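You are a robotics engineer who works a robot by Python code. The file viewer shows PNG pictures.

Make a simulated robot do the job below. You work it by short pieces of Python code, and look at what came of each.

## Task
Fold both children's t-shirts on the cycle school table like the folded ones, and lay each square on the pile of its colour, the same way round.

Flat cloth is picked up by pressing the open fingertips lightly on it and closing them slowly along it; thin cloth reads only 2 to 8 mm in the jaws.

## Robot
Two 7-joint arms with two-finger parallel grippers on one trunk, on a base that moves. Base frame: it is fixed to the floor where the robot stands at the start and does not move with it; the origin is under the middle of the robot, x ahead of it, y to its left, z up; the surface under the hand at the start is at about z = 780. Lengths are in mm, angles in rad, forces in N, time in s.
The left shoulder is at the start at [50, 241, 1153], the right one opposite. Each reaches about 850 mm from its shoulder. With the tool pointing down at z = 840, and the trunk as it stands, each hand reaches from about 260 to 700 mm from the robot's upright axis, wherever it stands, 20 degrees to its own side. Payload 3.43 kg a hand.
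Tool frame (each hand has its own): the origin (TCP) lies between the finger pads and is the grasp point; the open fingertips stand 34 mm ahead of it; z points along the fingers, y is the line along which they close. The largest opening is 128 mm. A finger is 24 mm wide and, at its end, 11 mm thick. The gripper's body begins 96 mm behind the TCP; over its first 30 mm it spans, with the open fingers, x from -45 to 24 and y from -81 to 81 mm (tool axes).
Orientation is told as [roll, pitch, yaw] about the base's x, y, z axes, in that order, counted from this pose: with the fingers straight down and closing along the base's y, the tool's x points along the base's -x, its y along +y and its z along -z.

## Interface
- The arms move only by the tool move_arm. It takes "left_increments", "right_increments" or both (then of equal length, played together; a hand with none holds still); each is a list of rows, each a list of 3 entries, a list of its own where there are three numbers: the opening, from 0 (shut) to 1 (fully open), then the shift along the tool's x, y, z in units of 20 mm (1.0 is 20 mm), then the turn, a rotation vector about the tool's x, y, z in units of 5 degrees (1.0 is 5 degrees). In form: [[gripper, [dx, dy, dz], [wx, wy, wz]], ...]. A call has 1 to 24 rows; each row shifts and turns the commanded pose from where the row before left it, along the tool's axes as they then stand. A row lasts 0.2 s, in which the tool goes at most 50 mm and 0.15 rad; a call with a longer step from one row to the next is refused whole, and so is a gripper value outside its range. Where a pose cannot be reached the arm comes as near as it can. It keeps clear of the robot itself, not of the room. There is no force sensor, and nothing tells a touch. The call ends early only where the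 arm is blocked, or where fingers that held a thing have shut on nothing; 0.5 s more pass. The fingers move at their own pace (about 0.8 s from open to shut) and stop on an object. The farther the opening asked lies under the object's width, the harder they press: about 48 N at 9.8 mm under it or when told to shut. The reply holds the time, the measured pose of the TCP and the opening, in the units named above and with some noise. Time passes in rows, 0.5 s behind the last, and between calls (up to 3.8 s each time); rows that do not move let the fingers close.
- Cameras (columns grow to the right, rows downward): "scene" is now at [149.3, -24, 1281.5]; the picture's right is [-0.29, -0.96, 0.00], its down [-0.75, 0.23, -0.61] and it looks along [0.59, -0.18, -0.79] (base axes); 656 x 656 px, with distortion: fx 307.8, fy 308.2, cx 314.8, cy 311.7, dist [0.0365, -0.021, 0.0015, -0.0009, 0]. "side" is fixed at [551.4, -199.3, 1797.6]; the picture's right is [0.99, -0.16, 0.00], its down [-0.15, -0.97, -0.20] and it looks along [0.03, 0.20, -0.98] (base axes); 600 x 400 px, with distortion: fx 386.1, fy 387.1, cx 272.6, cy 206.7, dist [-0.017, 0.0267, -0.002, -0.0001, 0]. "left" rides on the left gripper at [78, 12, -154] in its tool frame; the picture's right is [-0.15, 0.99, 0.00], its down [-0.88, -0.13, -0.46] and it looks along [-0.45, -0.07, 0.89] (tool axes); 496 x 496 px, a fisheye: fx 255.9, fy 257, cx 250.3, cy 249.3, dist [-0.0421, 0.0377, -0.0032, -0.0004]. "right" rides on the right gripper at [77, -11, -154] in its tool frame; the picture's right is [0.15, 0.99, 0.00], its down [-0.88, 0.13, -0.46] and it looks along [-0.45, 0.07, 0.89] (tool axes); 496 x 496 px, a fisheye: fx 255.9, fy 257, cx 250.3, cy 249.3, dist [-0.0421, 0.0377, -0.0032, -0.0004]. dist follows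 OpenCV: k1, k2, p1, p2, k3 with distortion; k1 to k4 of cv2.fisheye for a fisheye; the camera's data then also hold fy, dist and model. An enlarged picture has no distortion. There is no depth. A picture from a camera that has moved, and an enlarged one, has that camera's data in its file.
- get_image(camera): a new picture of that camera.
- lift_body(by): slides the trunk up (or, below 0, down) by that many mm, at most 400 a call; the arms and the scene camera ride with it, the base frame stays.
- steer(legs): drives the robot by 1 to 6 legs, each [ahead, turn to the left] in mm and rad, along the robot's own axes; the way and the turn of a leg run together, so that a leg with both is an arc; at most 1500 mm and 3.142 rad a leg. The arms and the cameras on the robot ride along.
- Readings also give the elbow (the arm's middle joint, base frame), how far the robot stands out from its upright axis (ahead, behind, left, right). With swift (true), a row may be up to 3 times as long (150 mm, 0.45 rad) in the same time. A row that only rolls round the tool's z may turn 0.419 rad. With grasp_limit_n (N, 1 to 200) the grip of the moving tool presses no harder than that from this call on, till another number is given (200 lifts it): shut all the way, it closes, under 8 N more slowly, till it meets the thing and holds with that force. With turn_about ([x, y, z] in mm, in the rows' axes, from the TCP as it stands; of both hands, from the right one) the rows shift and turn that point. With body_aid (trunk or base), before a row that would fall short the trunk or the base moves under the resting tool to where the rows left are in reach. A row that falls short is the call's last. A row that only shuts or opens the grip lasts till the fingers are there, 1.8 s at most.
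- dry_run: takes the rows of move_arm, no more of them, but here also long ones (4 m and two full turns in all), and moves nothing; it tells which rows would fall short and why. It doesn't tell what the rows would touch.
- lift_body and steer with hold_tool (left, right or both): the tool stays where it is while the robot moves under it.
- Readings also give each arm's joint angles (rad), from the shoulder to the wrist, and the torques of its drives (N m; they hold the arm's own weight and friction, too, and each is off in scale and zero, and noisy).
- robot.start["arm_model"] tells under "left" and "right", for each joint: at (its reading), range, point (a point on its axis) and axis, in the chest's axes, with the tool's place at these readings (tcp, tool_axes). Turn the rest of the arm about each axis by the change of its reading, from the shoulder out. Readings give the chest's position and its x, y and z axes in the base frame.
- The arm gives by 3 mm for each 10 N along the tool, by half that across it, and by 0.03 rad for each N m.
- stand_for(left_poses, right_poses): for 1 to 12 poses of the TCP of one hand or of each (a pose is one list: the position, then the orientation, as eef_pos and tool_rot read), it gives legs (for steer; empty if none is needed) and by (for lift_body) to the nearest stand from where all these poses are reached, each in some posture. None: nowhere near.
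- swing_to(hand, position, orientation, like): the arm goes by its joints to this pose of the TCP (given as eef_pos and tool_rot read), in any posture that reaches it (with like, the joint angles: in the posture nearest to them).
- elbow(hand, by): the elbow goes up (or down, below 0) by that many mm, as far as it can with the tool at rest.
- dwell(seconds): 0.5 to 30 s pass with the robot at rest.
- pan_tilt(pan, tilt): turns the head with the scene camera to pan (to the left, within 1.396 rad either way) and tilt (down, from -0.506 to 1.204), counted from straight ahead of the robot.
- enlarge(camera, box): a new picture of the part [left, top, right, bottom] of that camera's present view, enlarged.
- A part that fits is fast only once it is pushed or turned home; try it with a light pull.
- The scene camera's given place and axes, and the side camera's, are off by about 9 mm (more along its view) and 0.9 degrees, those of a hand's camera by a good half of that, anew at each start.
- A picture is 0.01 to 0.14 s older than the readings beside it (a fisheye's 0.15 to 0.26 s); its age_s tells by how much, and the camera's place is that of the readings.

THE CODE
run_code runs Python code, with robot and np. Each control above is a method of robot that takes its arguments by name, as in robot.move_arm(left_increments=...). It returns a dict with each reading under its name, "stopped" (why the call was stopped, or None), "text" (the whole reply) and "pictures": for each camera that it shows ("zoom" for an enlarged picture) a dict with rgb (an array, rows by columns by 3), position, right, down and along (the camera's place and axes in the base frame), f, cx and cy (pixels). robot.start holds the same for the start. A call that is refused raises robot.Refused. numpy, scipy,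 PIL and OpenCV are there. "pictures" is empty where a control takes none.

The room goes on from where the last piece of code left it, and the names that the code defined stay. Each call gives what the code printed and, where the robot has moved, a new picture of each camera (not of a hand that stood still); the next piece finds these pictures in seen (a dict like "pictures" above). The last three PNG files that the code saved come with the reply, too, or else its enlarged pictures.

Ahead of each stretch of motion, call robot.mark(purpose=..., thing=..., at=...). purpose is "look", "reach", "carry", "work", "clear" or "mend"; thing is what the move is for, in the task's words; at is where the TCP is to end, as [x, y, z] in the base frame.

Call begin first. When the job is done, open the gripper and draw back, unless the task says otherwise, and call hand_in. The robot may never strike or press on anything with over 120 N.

Request:
begin()

```text
The code runs in /workdir/runs/start0.
clock: 0.0
left_eef_pos: [273.9, 134.0, 1113.1]
left_tool_rot: [0.0, 0.002, 0.0]
left_finger_gap: 128.1
left_joint angles: [2.077, 0.702, -1.342, 2.185, -0.922, 1.768, -1.543]
left_joint torques: [7.22, -0.68, 6.26, -3.54, 0.03, -0.12, 0.05]
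left_elbow: [266.0, 426.0, 1278.0]
right_eef_pos: [497.5, -101.3, 1077.3]
right_tool_rot: [0.002, 0.0, 0.0]
right_finger_gap: 128.1
right_joint angles: [1.869, 0.393, -1.504, 1.384, -1.326, 1.796, -2.112]
right_joint torques: [14.96, 0.35, 5.06, -1.4, 0.14, 0.0, -0.05]
right_elbow: [330.9, -341.0, 1241.0]
trunk travel left (down, up): [-325.0, 76.0]
robot x, y, heading: [-0.9, 1.5, 0.006]
stands out: [540.0, 280.0, 490.0, 400.0]
chest position: [0.0, -0.0, 1153.5]
chest axes: [[1.0, 0.0, 0.0], [0.0, 1.0, 0.0], [0.0, 0.0, 1.0]]
head pan, tilt: [-0.293, 0.908]
at 0 s; pictures: scene, right, left, side
```

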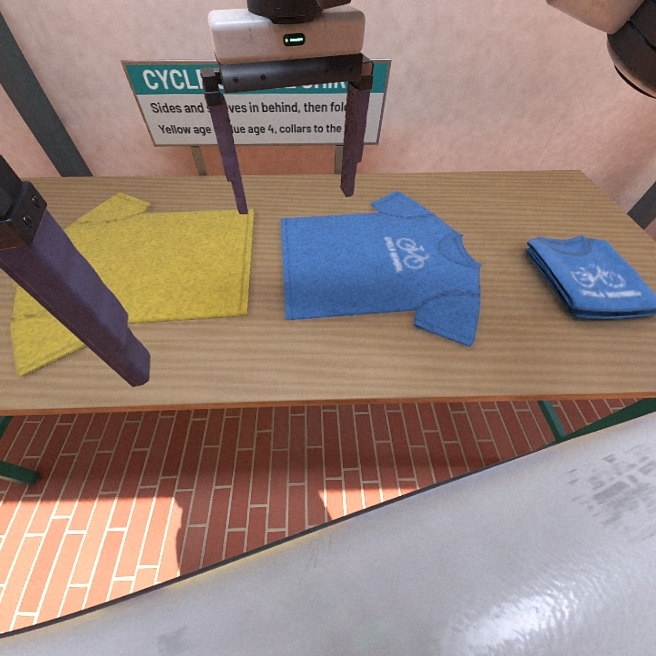

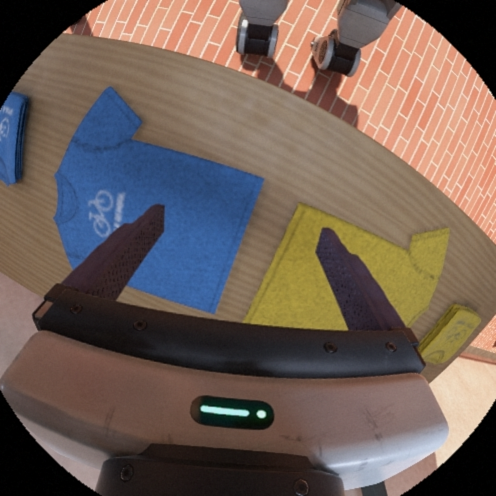

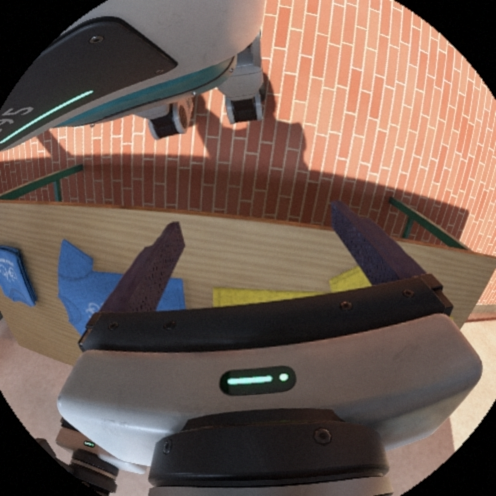

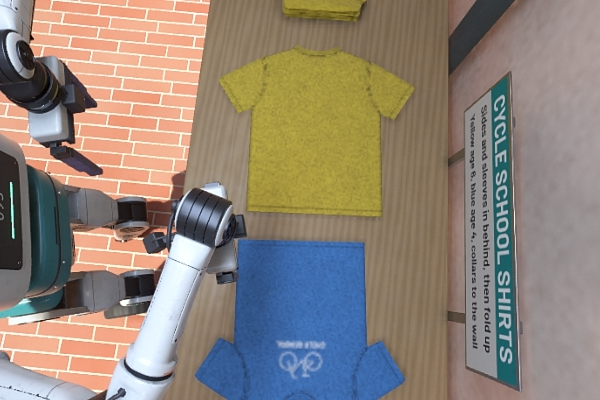

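```python
import json, pickle
from PIL import Image
print(robot.start.keys())
for k,v in robot.start.items():
    if k not in('pictures','text'): print(k, v)
for c,p in robot.start['pictures'].items():
    print(c,{k:(v if k!='rgb' else v.shape) for k,v in p.items()})
r1=robot.enlarge(camera='side',box=[440,60,560,400])
Image.fromarray(r1['pictures']['zoom']['rgb']).rotate(90,expand=True).save('a.png')
r2=robot.enlarge(camera='scene',box=[506,200,656,350])
Image.fromarray(r2['pictures']['zoom']['rgb']).save('b.png')
r3=robot.enlarge(camera='side',box=[200,0,440,240])
Image.fromarray(r3['pictures']['zoom']['rgb']).save('c.png')
print({k:(v if k!='rgb' else v.shape) for k,v in r3['pictures']['zoom'].items()})
```

```text
dict_keys(['stopped', 'text', 'clock', 'left_eef_pos', 'left_tool_rot', 'left_finger_gap', 'left_joint angles', 'left_joint torques', 'left_elbow', 'right_eef_pos', 'right_tool_rot', 'right_finger_gap', 'right_joint angles', 'right_joint torques', 'right_elbow', 'trunk travel left (down, up)', 'robot x, y, heading', 'stands out', 'chest position', 'chest axes', 'head pan, tilt', 'pictures', 'arm_model'])
stopped None
clock 0.0
left_eef_pos [273.9, 134.0, 1113.1]
left_tool_rot [0.0, 0.002, 0.0]
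left_finger_gap 128.1
left_joint angles [2.077, 0.702, -1.342, 2.185, -0.922, 1.768, -1.543]
left_joint torques [7.22, -0.68, 6.26, -3.54, 0.03, -0.12, 0.05]
left_elbow [266.0, 426.0, 1278.0]
right_eef_pos [497.5, -101.3, 1077.3]
right_tool_rot [0.002, 0.0, 0.0]
right_finger_gap 128.1
right_joint angles [1.869, 0.393, -1.504, 1.384, -1.326, 1.796, -2.112]
right_joint torques [14.96, 0.35, 5.06, -1.4, 0.14, 0.0, -0.05]
right_elbow [330.9, -341.0, 1241.0]
trunk travel left (down, up) [-325.0, 76.0]
robot x, y, heading [-0.9, 1.5, 0.006]
stands out [540.0, 280.0, 490.0, 400.0]
chest position [0.0, -0.0, 1153.5]
chest axes [[1.0, 0.0, 0.0], [0.0, 1.0, 0.0], [0.0, 0.0, 1.0]]
head pan, tilt [-0.293, 0.908]
arm_model {'left': {'at': [2.07642, 0.7011, -1.34286, 2.18568, -0.92118, 1.76802, -1.54339], 'range': [[-1.15192, 2.96706], [-0.40143, 2.56563], [-2.56563, 2.56563], [0.03491, 2.51327], [-2.86234, 2.86234], [-2.00713, 2.00713], [-3.00197, 3.00197]], 'point': [[50.0, 176.8, 0.0], [50.0, 241.2, 0.0], [112.2, 301.1, 34.4], [266.0, 426.2, 124.8], [279.5, 334.1, 155.5], [274.2, 134.2, 195.6], [274.2, 134.1, 140.6]], 'axis': [[0.0, -1.0, 0.0], [-0.4844, 0.0, 0.8749], [-0.6685, -0.6451, -0.3701], [0.5994, -0.1727, -0.7816], [0.026, 0.9801, -0.1966], [0.9996, -0.0267, -0.0013], [0.0013, 0.0006, 1.0]], 'slides': [False, False, False, False, False, False, False], 'tcp': [273.9, 134.0, -40.4], 'tool_axes': [[-1.0, -0.0006, 0.0013], [-0.0006, 1.0, -0.0006], [-0.0013, -0.0006, -1.0]]}, 'right': {'at': [1.86995, 0.39183, -1.50395, 1.38317, -1.32628, 1.79577, -2.1122], 'range': [[-1.15192, 2.96706], [-0.40143, 2.56563], [-2.56563, 2.56563], [0.03491, 2.51327], [-2.86234, 2.86234], [-2.00713, 2.00713], [-3.00197, 3.00197]], 'point': [[50.0, -176.7, 0.0], [50.0, -241.1, 0.0], [132.1, -276.7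, 25.3], [330.7, -341.1, 88.0], [395.0, -271.9, 114.2], [497.7, -101.6, 159.8], [497.6, -101.5, 104.8]], 'axis': [[0.0, -1.0, 0.0], [0.2947, 0.0, -0.9556], [0.8831, -0.3819, 0.2724], [-0.3185, -0.0617, 0.9459], [0.5031, 0.8348, 0.2239], [-0.8566, 0.5159, 0.0012], [-0.0006, 0.0014, -1.0]], 'slides': [False, False, False, False, False, False, False], 'tcp': [497.5, -101.3, -76.2], 'tool_axes': [[-1.0, 0.0007, 0.0006], [0.0007, 1.0, 0.0014], [-0.0006, 0.0014, -1.0]]}}
scene {'position': array([ 149.3,  -24. , 1281.5]), 'right': array([-0.2895, -0.9572,  0.    ]), 'down': array([-0.7548,  0.2283, -0.615 ]), 'along': array([ 0.5886, -0.178 , -0.7885]), 'f': 307.8, 'cx': 314.8, 'cy': 311.7, 'fy': 308.2, 'dist': array([ 0.0365, -0.021 ,  0.0015, -0.0009,  0.    ]), 'model': 'radial', 'age_s': 0.106, 'rgb': (656, 656, 3)}
right {'position': array([ 421., -112., 1231.]), 'right': array([-0.1457,  0.9893,  0.0015]), 'down': array([0.8809, 0.1289, 0.4554]), 'along': array([ 0.4503,  0.0676, -0.8903]), 'f': 255.9, 'cx': 250.3, 'cy': 249.3, 'fy': 257.0, 'dist': array([-0.0421,  0.0377, -0.0032, -0.0004]), 'model': 'fisheye', 'age_s': 0.203, 'rgb': (496, 496, 3)}
left {'position': array([ 196.2,  144.8, 1265.8]), 'right': array([ 0.1455,  0.9893, -0.001 ]), 'down': array([ 0.8811, -0.1292,  0.4549]), 'along': array([ 0.4499, -0.0671, -0.8906]), 'f': 255.9, 'cx': 250.3, 'cy': 249.3, 'fy': 257.0, 'dist': array([-0.0421,  0.0377, -0.0032, -0.0004]), 'model': 'fisheye', 'age_s': 0.228, 'rgb': (496, 496, 3)}
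side {'position': array([ 551.4, -199.3, 1797.6]), 'right': array([ 0.9878, -0.1559,  0.    ]), 'down': array([-0.1528, -0.968 , -0.199 ]), 'along': array([ 0.031 ,  0.1965, -0.98  ]), 'f': 386.1, 'cx': 272.6, 'cy': 206.7, 'fy': 387.1, 'dist': array([-0.017 ,  0.0267, -0.002 , -0.0001,  0.    ]), 'model': 'radial', 'age_s': 0.112, 'rgb': (400, 600, 3)}
{'position': array([ 551.4, -199.3, 1797.6]), 'right': array([ 0.9878, -0.1559,  0.    ]), 'down': array([-0.1528, -0.968 , -0.199 ]), 'along': array([ 0.031 ,  0.1965, -0.98  ]), 'f': 637.8, 'cx': 221.3, 'cy': 340.4, 'age_s': 0.112, 'rgb': (396, 600, 3)}
at 0 s; pictures: a.png, b.png, c.png
```

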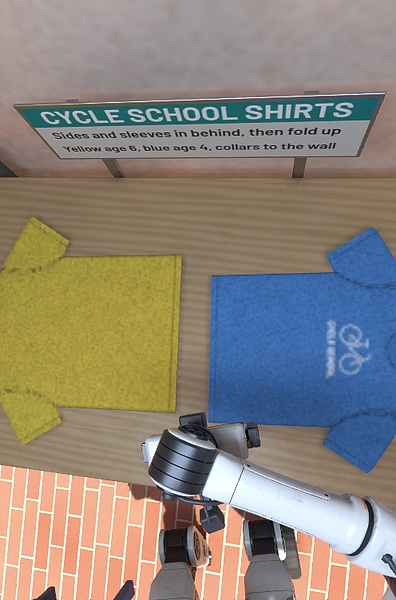

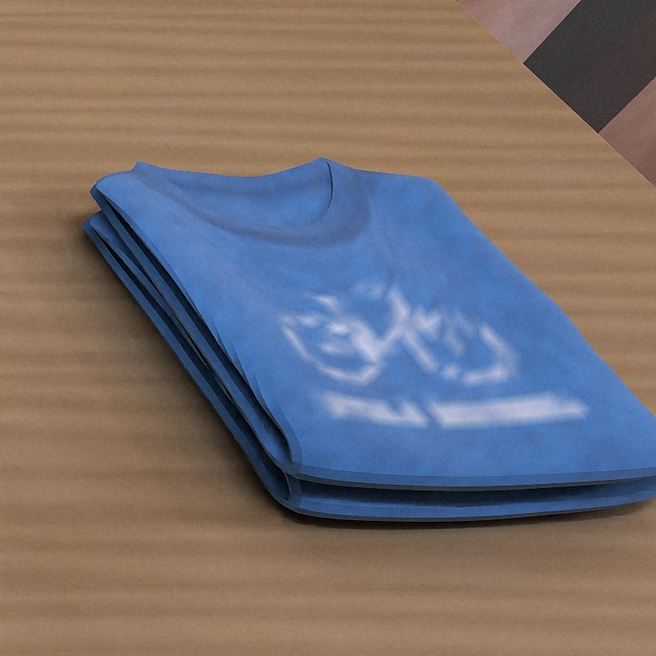

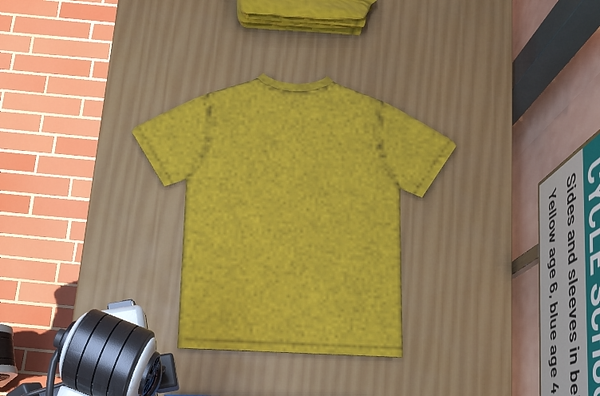

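```python
import cv2
from PIL import ImageDraw
from scipy.spatial.transform import Rotation as Rot
def proj(p,P):
    P=np.atleast_2d(np.array(P,float)); d=P-p['position']
    x=d@p['right']; y=d@p['down']; z=d@p['along']
    fy=p.get('fy',p['f']); m=p.get('model')
    if m=='fisheye':
        r=np.hypot(x,y); th=np.arctan2(r,z); k=p['dist']
        td=th*(1+k[0]*th**2+k[1]*th**4+k[2]*th**6+k[3]*th**8)
        s=td/np.maximum(r,1e-9); u=x*s; v=y*s
        bad=th>1.45
    else:
        u=x/z; v=y/z; bad=z<=0
        if m=='radial':
            k1,k2,p1,p2,k3=p['dist']; r2=u*u+v*v; s=1+k1*r2+k2*r2**2+k3*r2**3
            bad=bad|(r2>2.6)
            u,v=u*s+2*p1*u*v+p2*(r2+2*u*u), v*s+p1*(r2+2*v*v)+2*p2*u*v
    o=np.stack([p['cx']+p['f']*u,p['cy']+fy*v],1); o[bad]=-1e4
    return o
def ray(p,uv):
    uv=np.array(uv,float).reshape(-1,1,2); fy=p.get('fy',p['f']); m=p.get('model')
    K=np.array([[p['f'],0,p['cx']],[0,fy,p['cy']],[0,0,1]])
    if m=='fisheye': n=cv2.fisheye.undistortPoints(uv,K,np.array(p['dist'],float))
    elif m=='radial': n=cv2.undistortPoints(uv,K,np.array(p['dist'],float))
    else: n=cv2.undistortPoints(uv,K,None)
    n=n.reshape(-1,2)
    d=n[:,:1]*p['right']+n[:,1:]*p['down']+p['along']
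    return d/np.linalg.norm(d,axis=1,keepdims=True)
def unp(p,uv,z=780):
    d=ray(p,uv); t=(z-p['position'][2])/d[:,2]
    return p['position']+d*t[:,None]
def topdown(p,xr=(300,1000),yr=(-900,800),z=780,s=1.0,grid=100):
    # picture: up=+x, left=+y
    xs=np.arange(xr[1],xr[0],-1/s); ys=np.arange(yr[1],yr[0],-1/s)
    Y,X=np.meshgrid(ys,xs); P=np.stack([X.ravel(),Y.ravel(),np.full(X.size,z)],1)
    uv=proj(p,P).astype(np.float32)
    im=cv2.remap(p['rgb'],uv[:,0].reshape(X.shape),uv[:,1].reshape(X.shape),cv2.INTER_CUBIC)
    im=np.ascontiguousarray(im)
    if grid:
        ov=im.copy()
        for x in range(int(np.ceil(xr[0]/grid))*grid,int(xr[1]),grid):
            r=int(round((xr[1]-x)*s)); cv2.line(ov,(0,r),(im.shape[1],r),(255,255,255),1); cv2.putText(im,str(x),(2,r-2),0,0.4,(255,0,0),1);cv2.putText(ov,str(x),(2,r-2),0,0.4,(255,0,0),1)
        for y in range(int(np.ceil(yr[0]/grid))*grid,int(yr[1]),grid):
            c=int(round((yr[1]-y)*s)); cv2.line(ov,(c,0),(c,im.shape[0]),(255,255,255),1); cv2.putText(im,str(y),(c+2,12),0,0.4,(255,0,0),1);cv2.putText(ov,str(y),(c+2,12),0,0.4,(255,0,0),1)
        im=cv2.addWeighted(im,0.7,ov,0.3,0)
    return im
def save(im,n): Image.fromarray(im).save(n)
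S0=robot.start['pictures']
save(topdown(S0['scene'],s=0.8),'a.png'); save(topdown(S0['side'],s=0.8),'b.png'); save(topdown(S0['right'],s=0.8),'c.png')
```

```text
at 0 s; pictures: a.png, b.png, c.png
```

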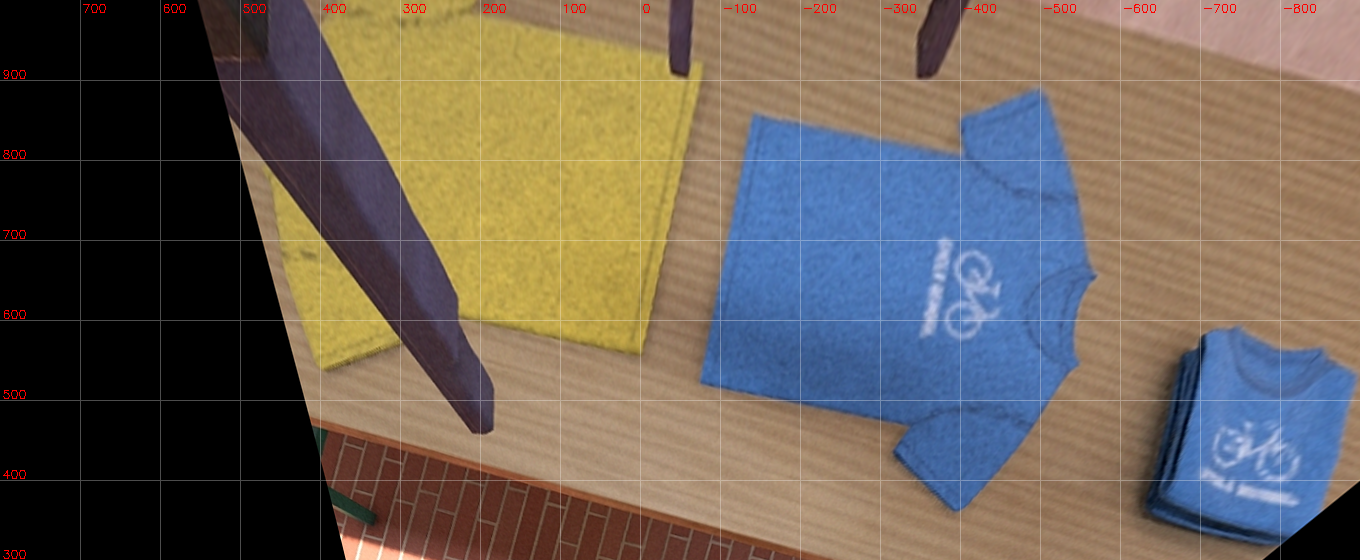

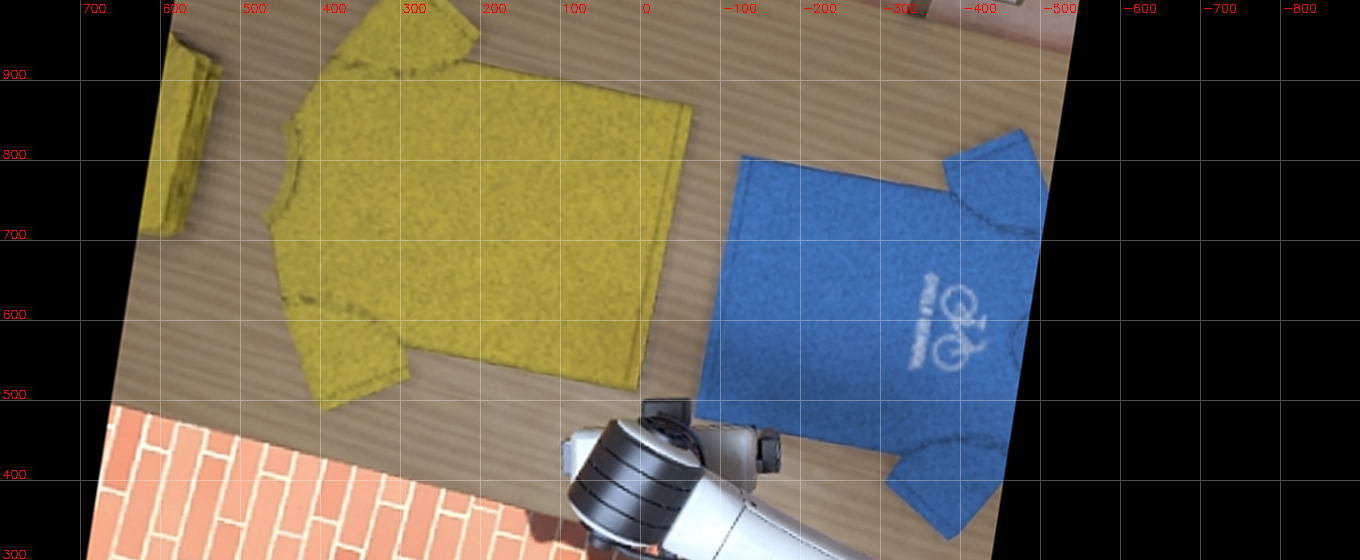

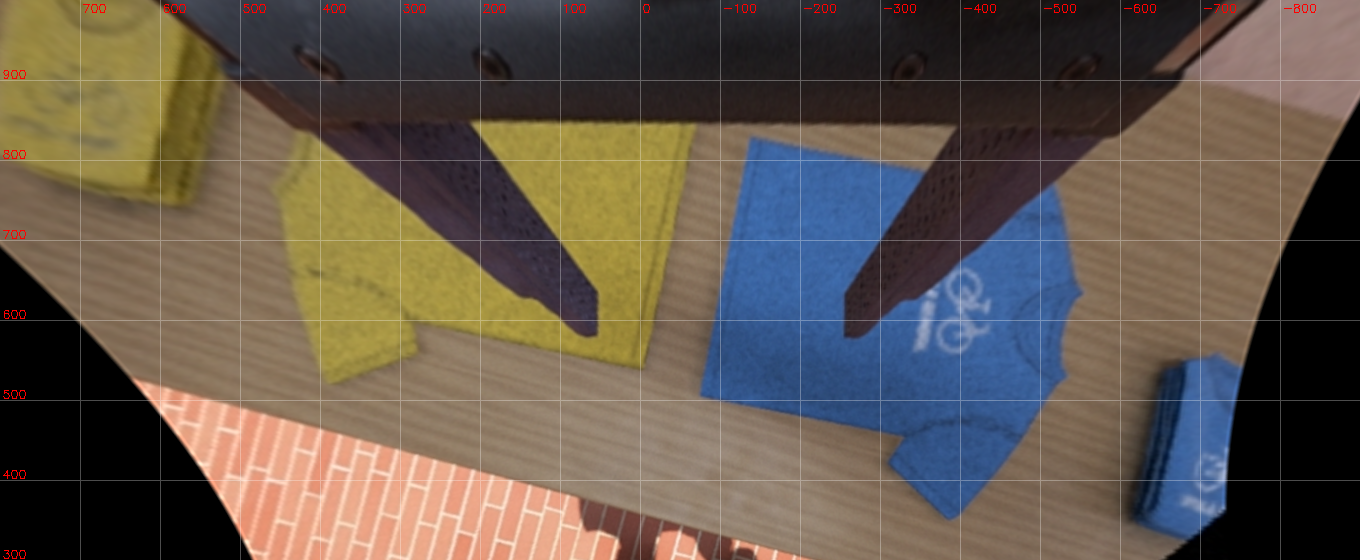

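```python
def zoom(cam,box,name=None):
    p=robot.enlarge(camera=cam,box=list(map(float,box)))['pictures']['zoom']
    if name: save(p['rgb'],name)
    return p
zA=zoom('side',[275,0,375,60],'a.png')
zB=zoom('right',[396,280,496,380],'b.png')
zC=zoom('scene',[380,180,520,360],'c.png')
```

```text
at 0 s; pictures: a.png, b.png, c.png
```

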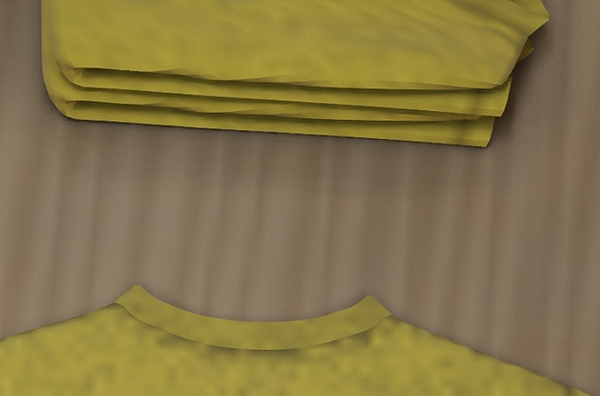

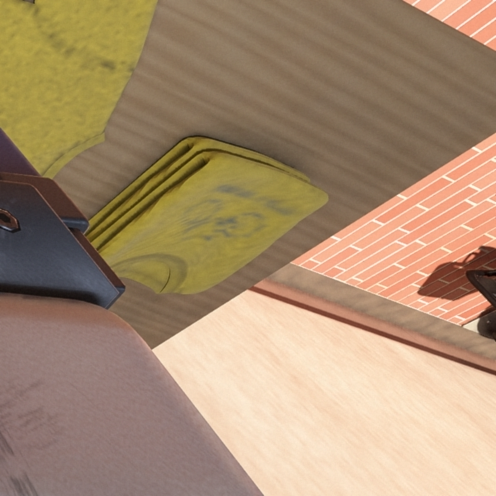

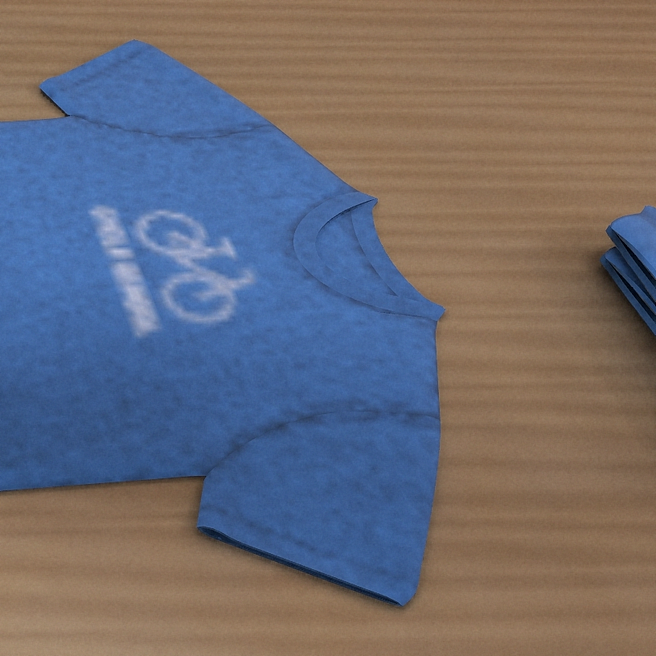

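```python
SZ={'scene':(656,656),'side':(600,400),'left':(496,496),'right':(496,496)}
def tiles(cam,p,P,n=3.0):
    # enlarged pictures covering points P in camera p
    W,H=SZ[cam]; uv=proj(p,P); ok=(uv[:,0]>=0)&(uv[:,0]<W)&(uv[:,1]>=0)&(uv[:,1]<H)
    uv=uv[ok]; w,h=W/n,H/n
    u0,v0=uv.min(0); u1,v1=uv.max(0)
    nu=max(1,int(np.ceil((u1-u0)/(w*0.8)))); nv=max(1,int(np.ceil((v1-v0)/(h*0.8))))
    out=[]
    for i in range(nu):
        for j in range(nv):
            cu=u0+(u1-u0)*(i+.5)/nu; cv_=v0+(v1-v0)*(j+.5)/nv
            if not np.any((abs(uv[:,0]-cu)<w*.42)&(abs(uv[:,1]-cv_)<h*.42)): continue
            cu=np.clip(cu,w/2,W-w/2); cv_=np.clip(cv_,h/2,H-h/2)
            out.append(zoom(cam,[cu-w/2,cv_-h/2,cu+w/2,cv_+h/2]))
    return out
def compose(ts,P,shape):
    im=np.zeros(shape+(3,),np.uint8); best=np.zeros(shape)
    for t in ts:
        uv=proj(t,P).astype(np.float32); H,W=t['rgb'].shape[:2]
        u=uv[:,0].reshape(shape); v=uv[:,1].reshape(shape)
        m=np.minimum(np.minimum(u,W-1-u),np.minimum(v,H-1-v))
        a=cv2.remap(t['rgb'],u,v,cv2.INTER_LINEAR); k=m>best
        im[k]=a[k]; best[k]=m[k]
    return im
def gridP(xr,yr,z,s):
    xs=np.arange(xr[1],xr[0],-1/s); ys=np.arange(yr[1],yr[0],-1/s)
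    Y,X=np.meshgrid(ys,xs); return np.stack([X.ravel(),Y.ravel(),np.full(X.size,z)],1),X.shape
xr=(280,1130); yr=(-620,520)
Pc,_=gridP(xr,yr,780,0.05); P,shp=gridP(xr,yr,780,1.5)
T0={}; M0={}; C0={}
for cam in ['scene','side','right','left']:
    T0[cam]=tiles(cam,S0[cam],Pc); M0[cam]=compose(T0[cam],P,shp)
    hsv=cv2.cvtColor(cv2.GaussianBlur(M0[cam],(3,3),0),cv2.COLOR_RGB2HSV)
    print(cam,len(T0[cam]))
def cmask(im,col):
    f=cv2.GaussianBlur(im,(3,3),0).astype(float)+1; R,G,B=f[...,0],f[...,1],f[...,2]
    if col=='b': m=(B>R*1.25)&(B>50)
    else: m=(G/R>0.84)&(B/G<0.62)&(G>50)
    return cv2.morphologyEx(m.astype(np.uint8),cv2.MORPH_OPEN,np.ones((3,3)))
for cam,nm in zip(['scene','side','right','left'],'abcd'):
    im=M0[cam].copy(); C0[cam]=[]
    for col in 'by':
        cs,_=cv2.findContours(cmask(M0[cam],col),cv2.RETR_EXTERNAL,cv2.CHAIN_APPROX_NONE)
        for c in cs:
            if cv2.contourArea(c)<5000: continue
            a=cv2.approxPolyDP(c,6,True)[:,0]
            for q in a:
                i=len(C0[cam]); C0[cam].append([xr[1]-q[1]/1.5,yr[1]-q[0]/1.5,780])
                cv2.circle(im,tuple(map(int,q)),3,(255,0,0),-1); cv2.putText(im,str(i),(int(q[0])+4,int(q[1])-4),0,0.7,(255,255,255),2)
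    save(im,nm+'.png') if nm!='d' else None
    if nm=='d': imd=im
```

```text
scene 12
side 12
right 12
left 8
at 0 s; pictures: a.png, b.png, c.png
```

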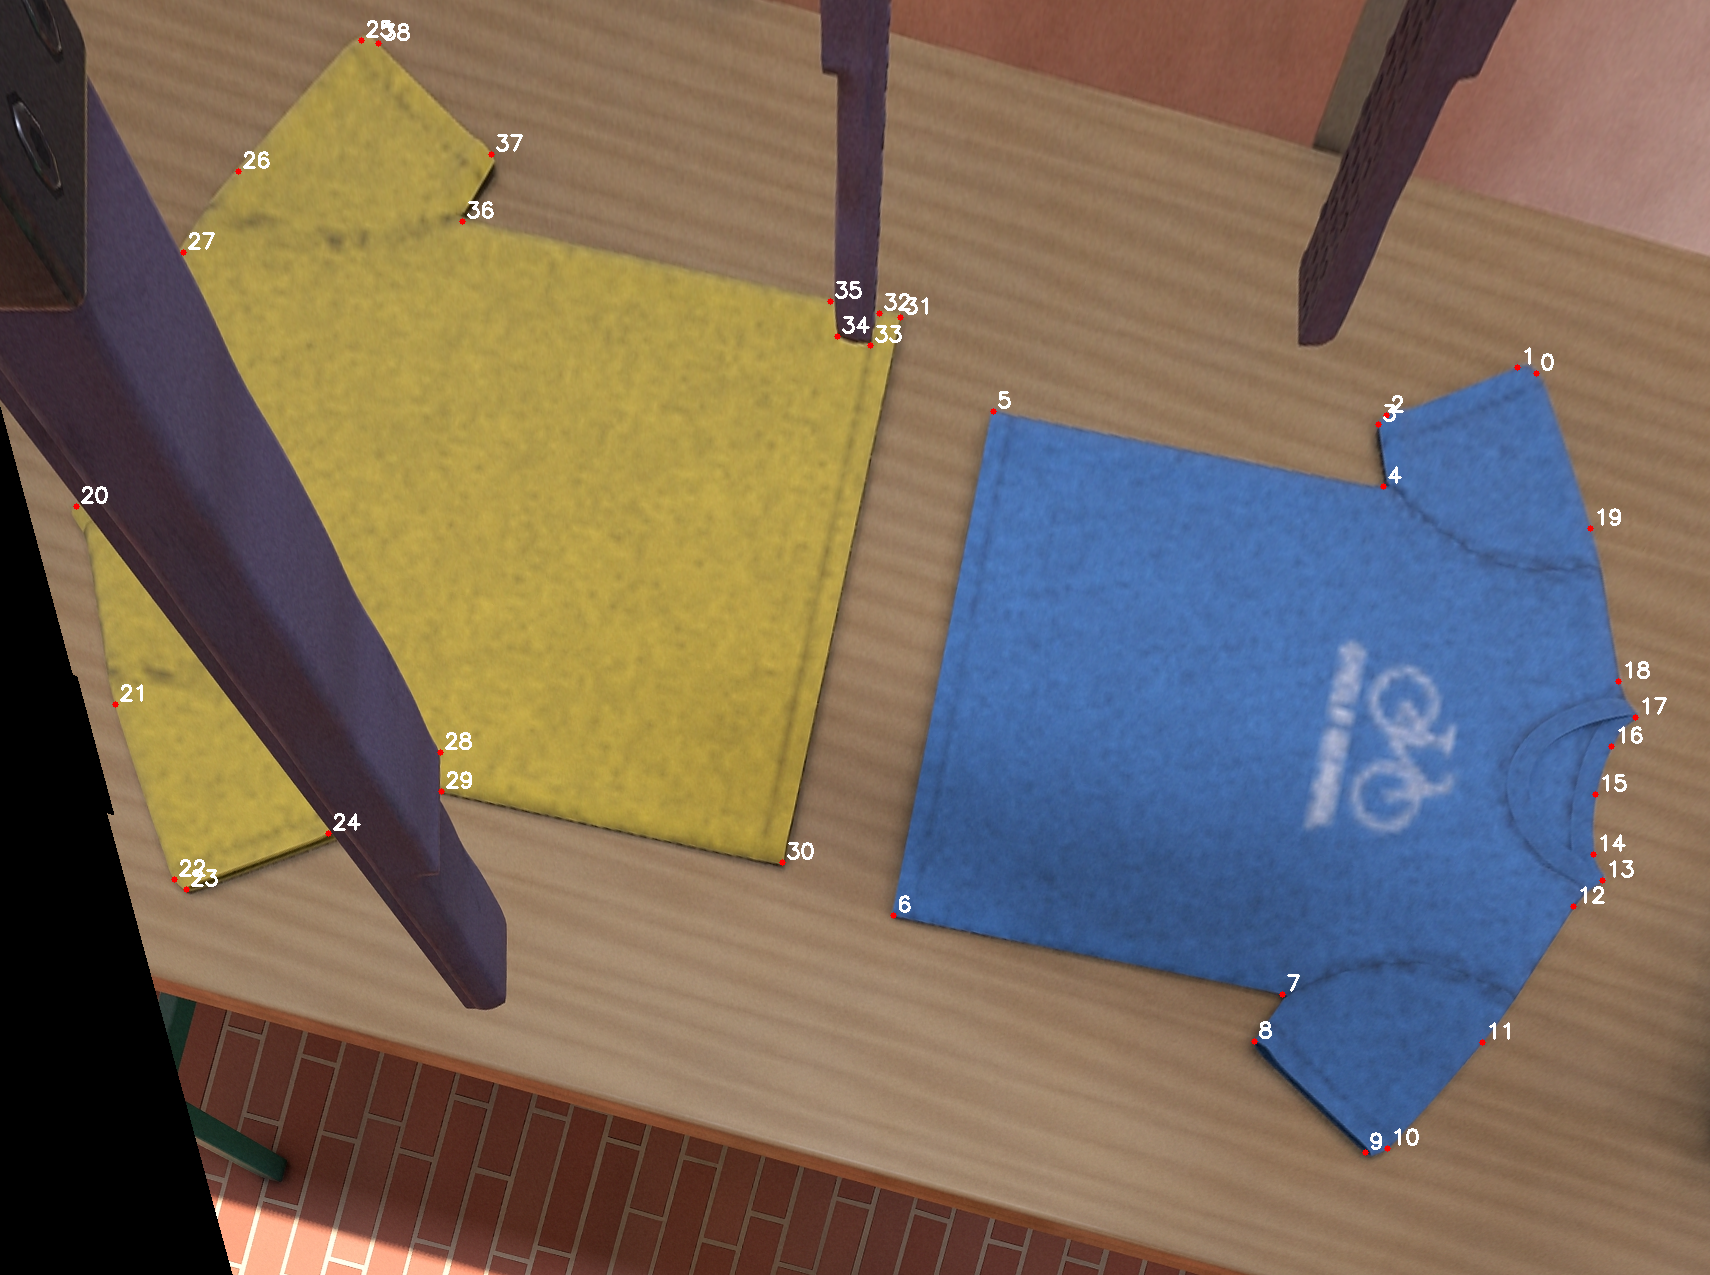

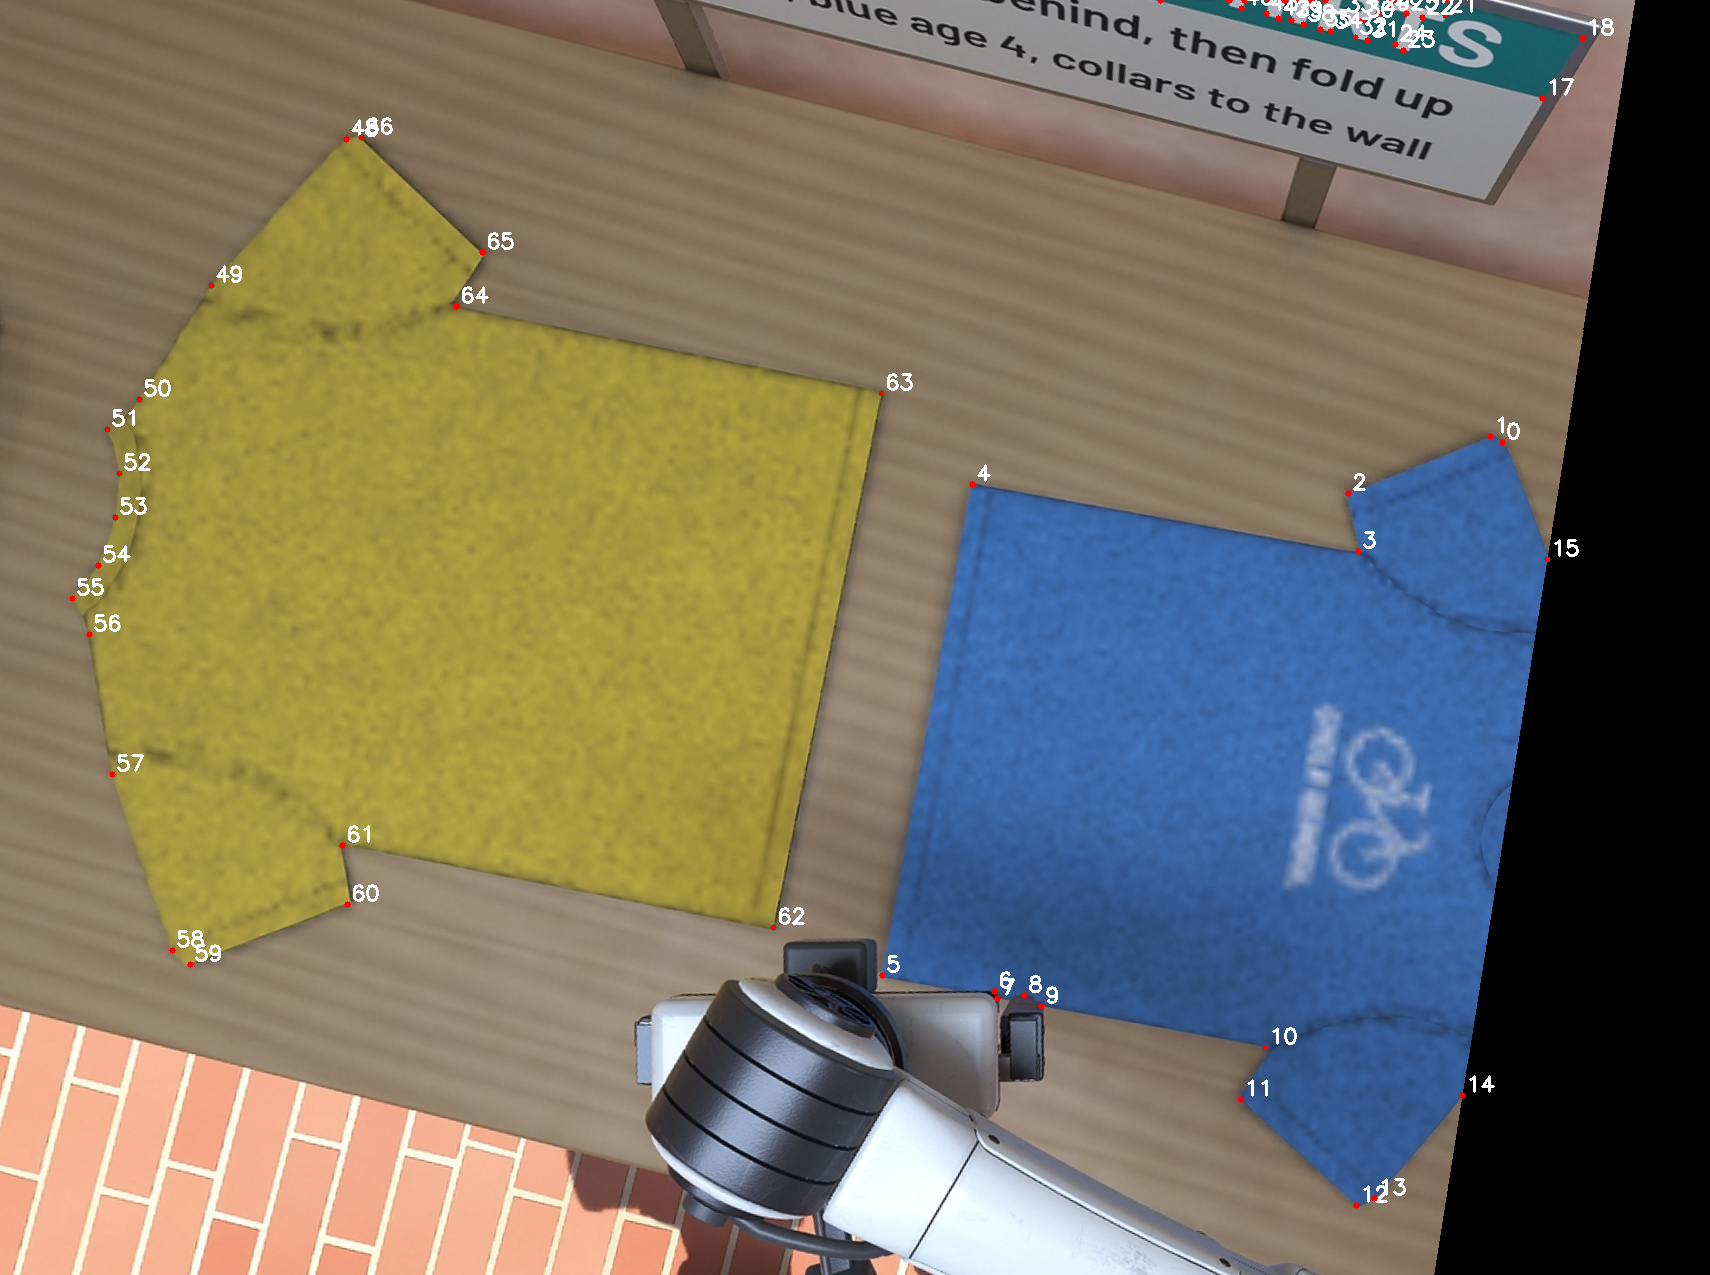

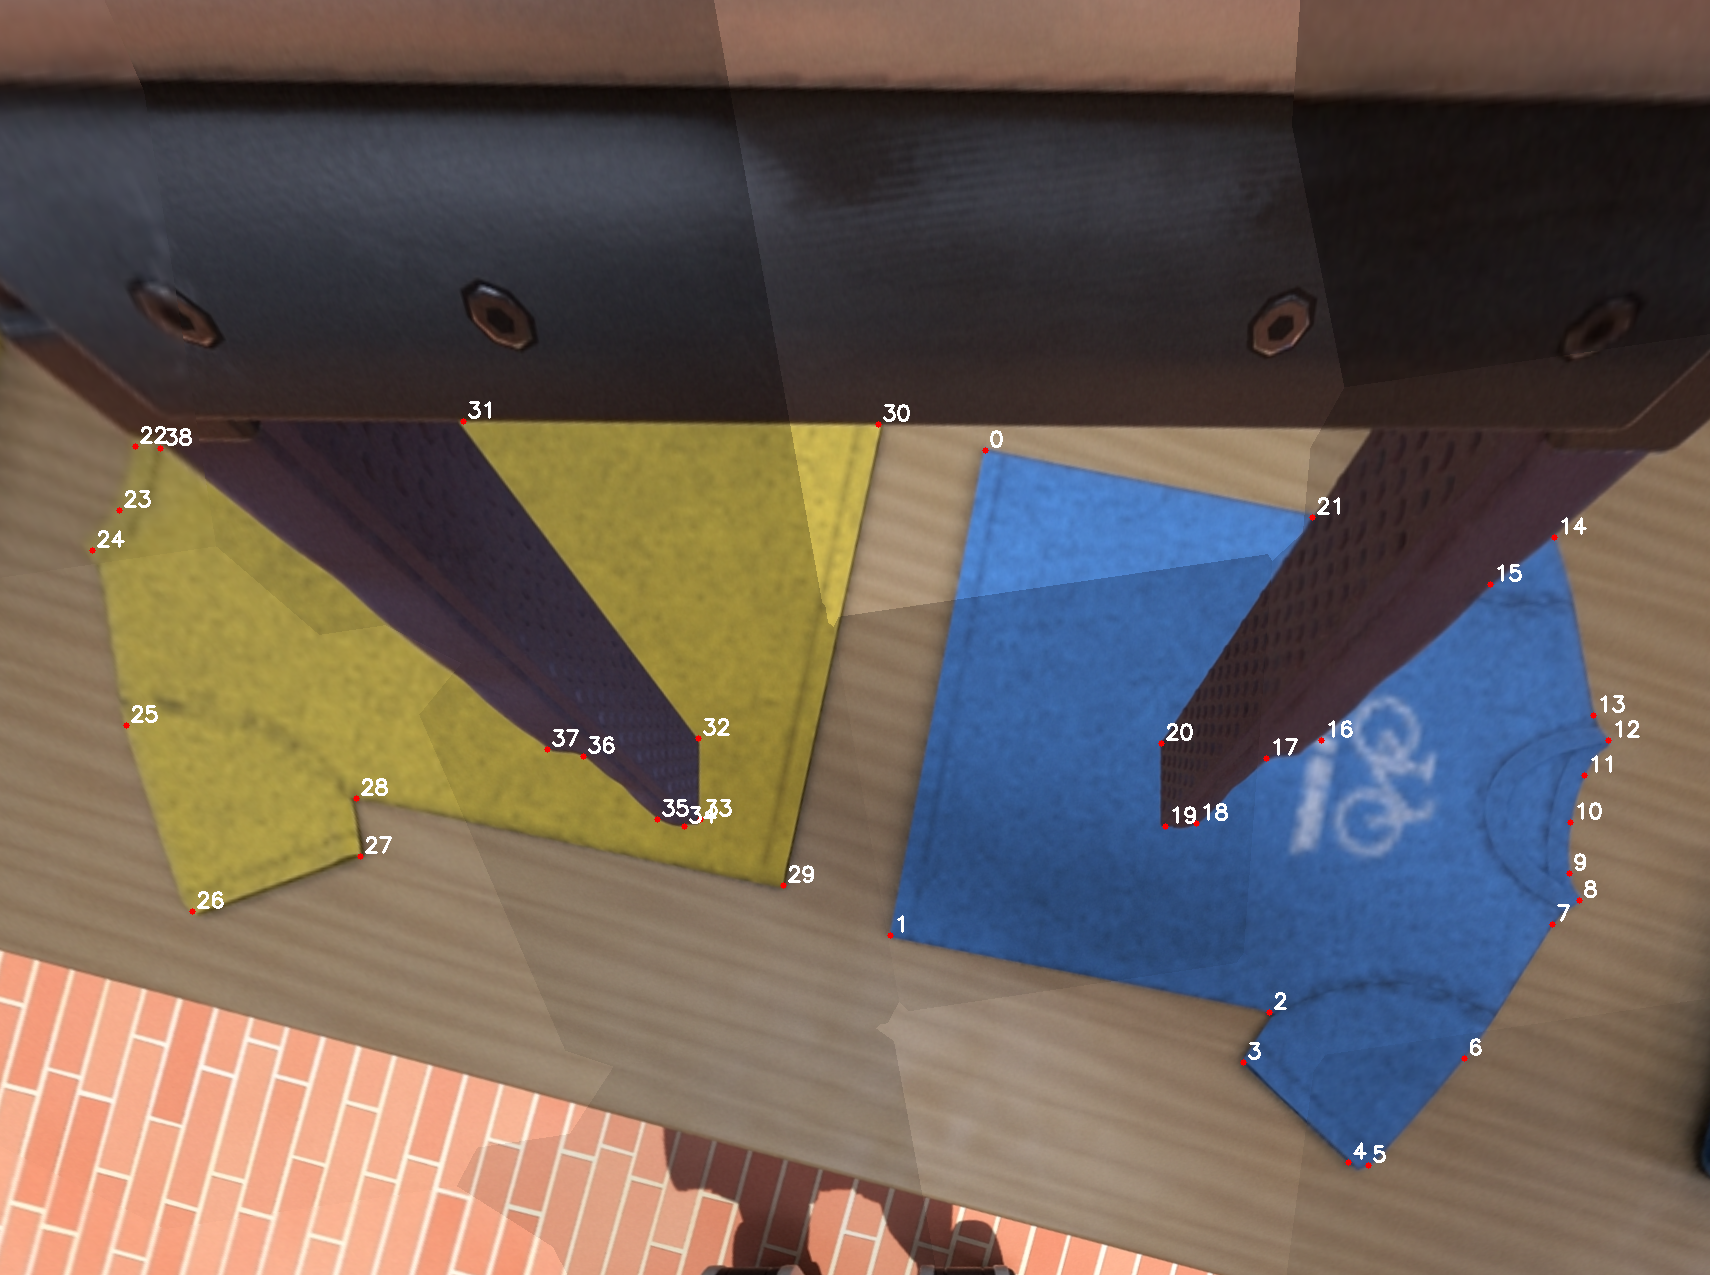

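```python
save(imd,'a.png')
def toolR(rot): return Rot.from_euler('xyz',rot).as_matrix()@np.diag([-1.,1,-1])
st=robot.start
def tipcorners(st,h):
    R=toolR(st[h+'_tool_rot']); p=np.array(st[h+'_eef_pos']); g=st[h+'_finger_gap']/2
    return np.array([p+R@np.array([sx*12,sy*(g+t),34]) for sy in(-1,1) for sx in(-1,1) for t in (0,11)])
ims=[];ZT={}
for cam,h,k in [('scene','right',0),('scene','right',1),('scene','left',0),('right','right',0),('right','right',1),('left','left',0),('left','left',1)]:
    Q=tipcorners(st,h)[4*k:4*k+4]; c=proj(S0[cam],Q).mean(0)
    z=zoom(cam,[c[0]-30,c[1]-30,c[0]+30,c[1]+30]); ZT[(cam,h,k)]=z
    im=z['rgb'].copy(); sc=400/im.shape[0]; im=cv2.resize(im,(400,400))
    im=np.clip((im/255.)**0.6*255,0,255).astype(np.uint8)
    for q in proj(z,Q)*sc: cv2.circle(im,tuple(map(int,q)),2,(255,0,0),-1)
    ims.append(im); print(cam,h,k,z['rgb'].shape,z['f'],(proj(z,Q)*sc).round(1).tolist())
ims.append(ims[0]*0)
save(np.vstack([np.hstack(ims[:4]),np.hstack(ims[4:])]),'b.png')
```

```text
scene right 0 (656, 656, 3) 3369.7 [[154.4, 171.8], [204.4, 163.3], [194.3, 236.2], [245.8, 227.1]]
scene right 1 (656, 656, 3) 3379.8 [[218.9, 158.6], [162.3, 168.2], [238.7, 230.8], [180.1, 241.2]]
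scene left 0 (656, 656, 3) 3400.3 [[150.2, 110.8], [257.6, 84.2], [137.6, 317.1], [252.3, 286.8]]
right right 0 (496, 496, 3) 1772.7 [[253.0, 295.8], [174.6, 285.3], [252.9, 133.2], [170.1, 121.6]]
right right 1 (496, 496, 3) 1846.8 [[126.3, 274.9], [201.1, 284.8], [175.2, 119.1], [253.8, 130.2]]
left left 0 (496, 496, 3) 1846.8 [[273.0, 274.2], [198.1, 284.1], [224.0, 118.9], [145.3, 129.9]]
left left 1 (496, 496, 3) 1775.9 [[145.9, 295.7], [224.7, 285.3], [146.1, 133.2], [229.3, 121.6]]
at 0 s; pictures: a.png, b.png
```

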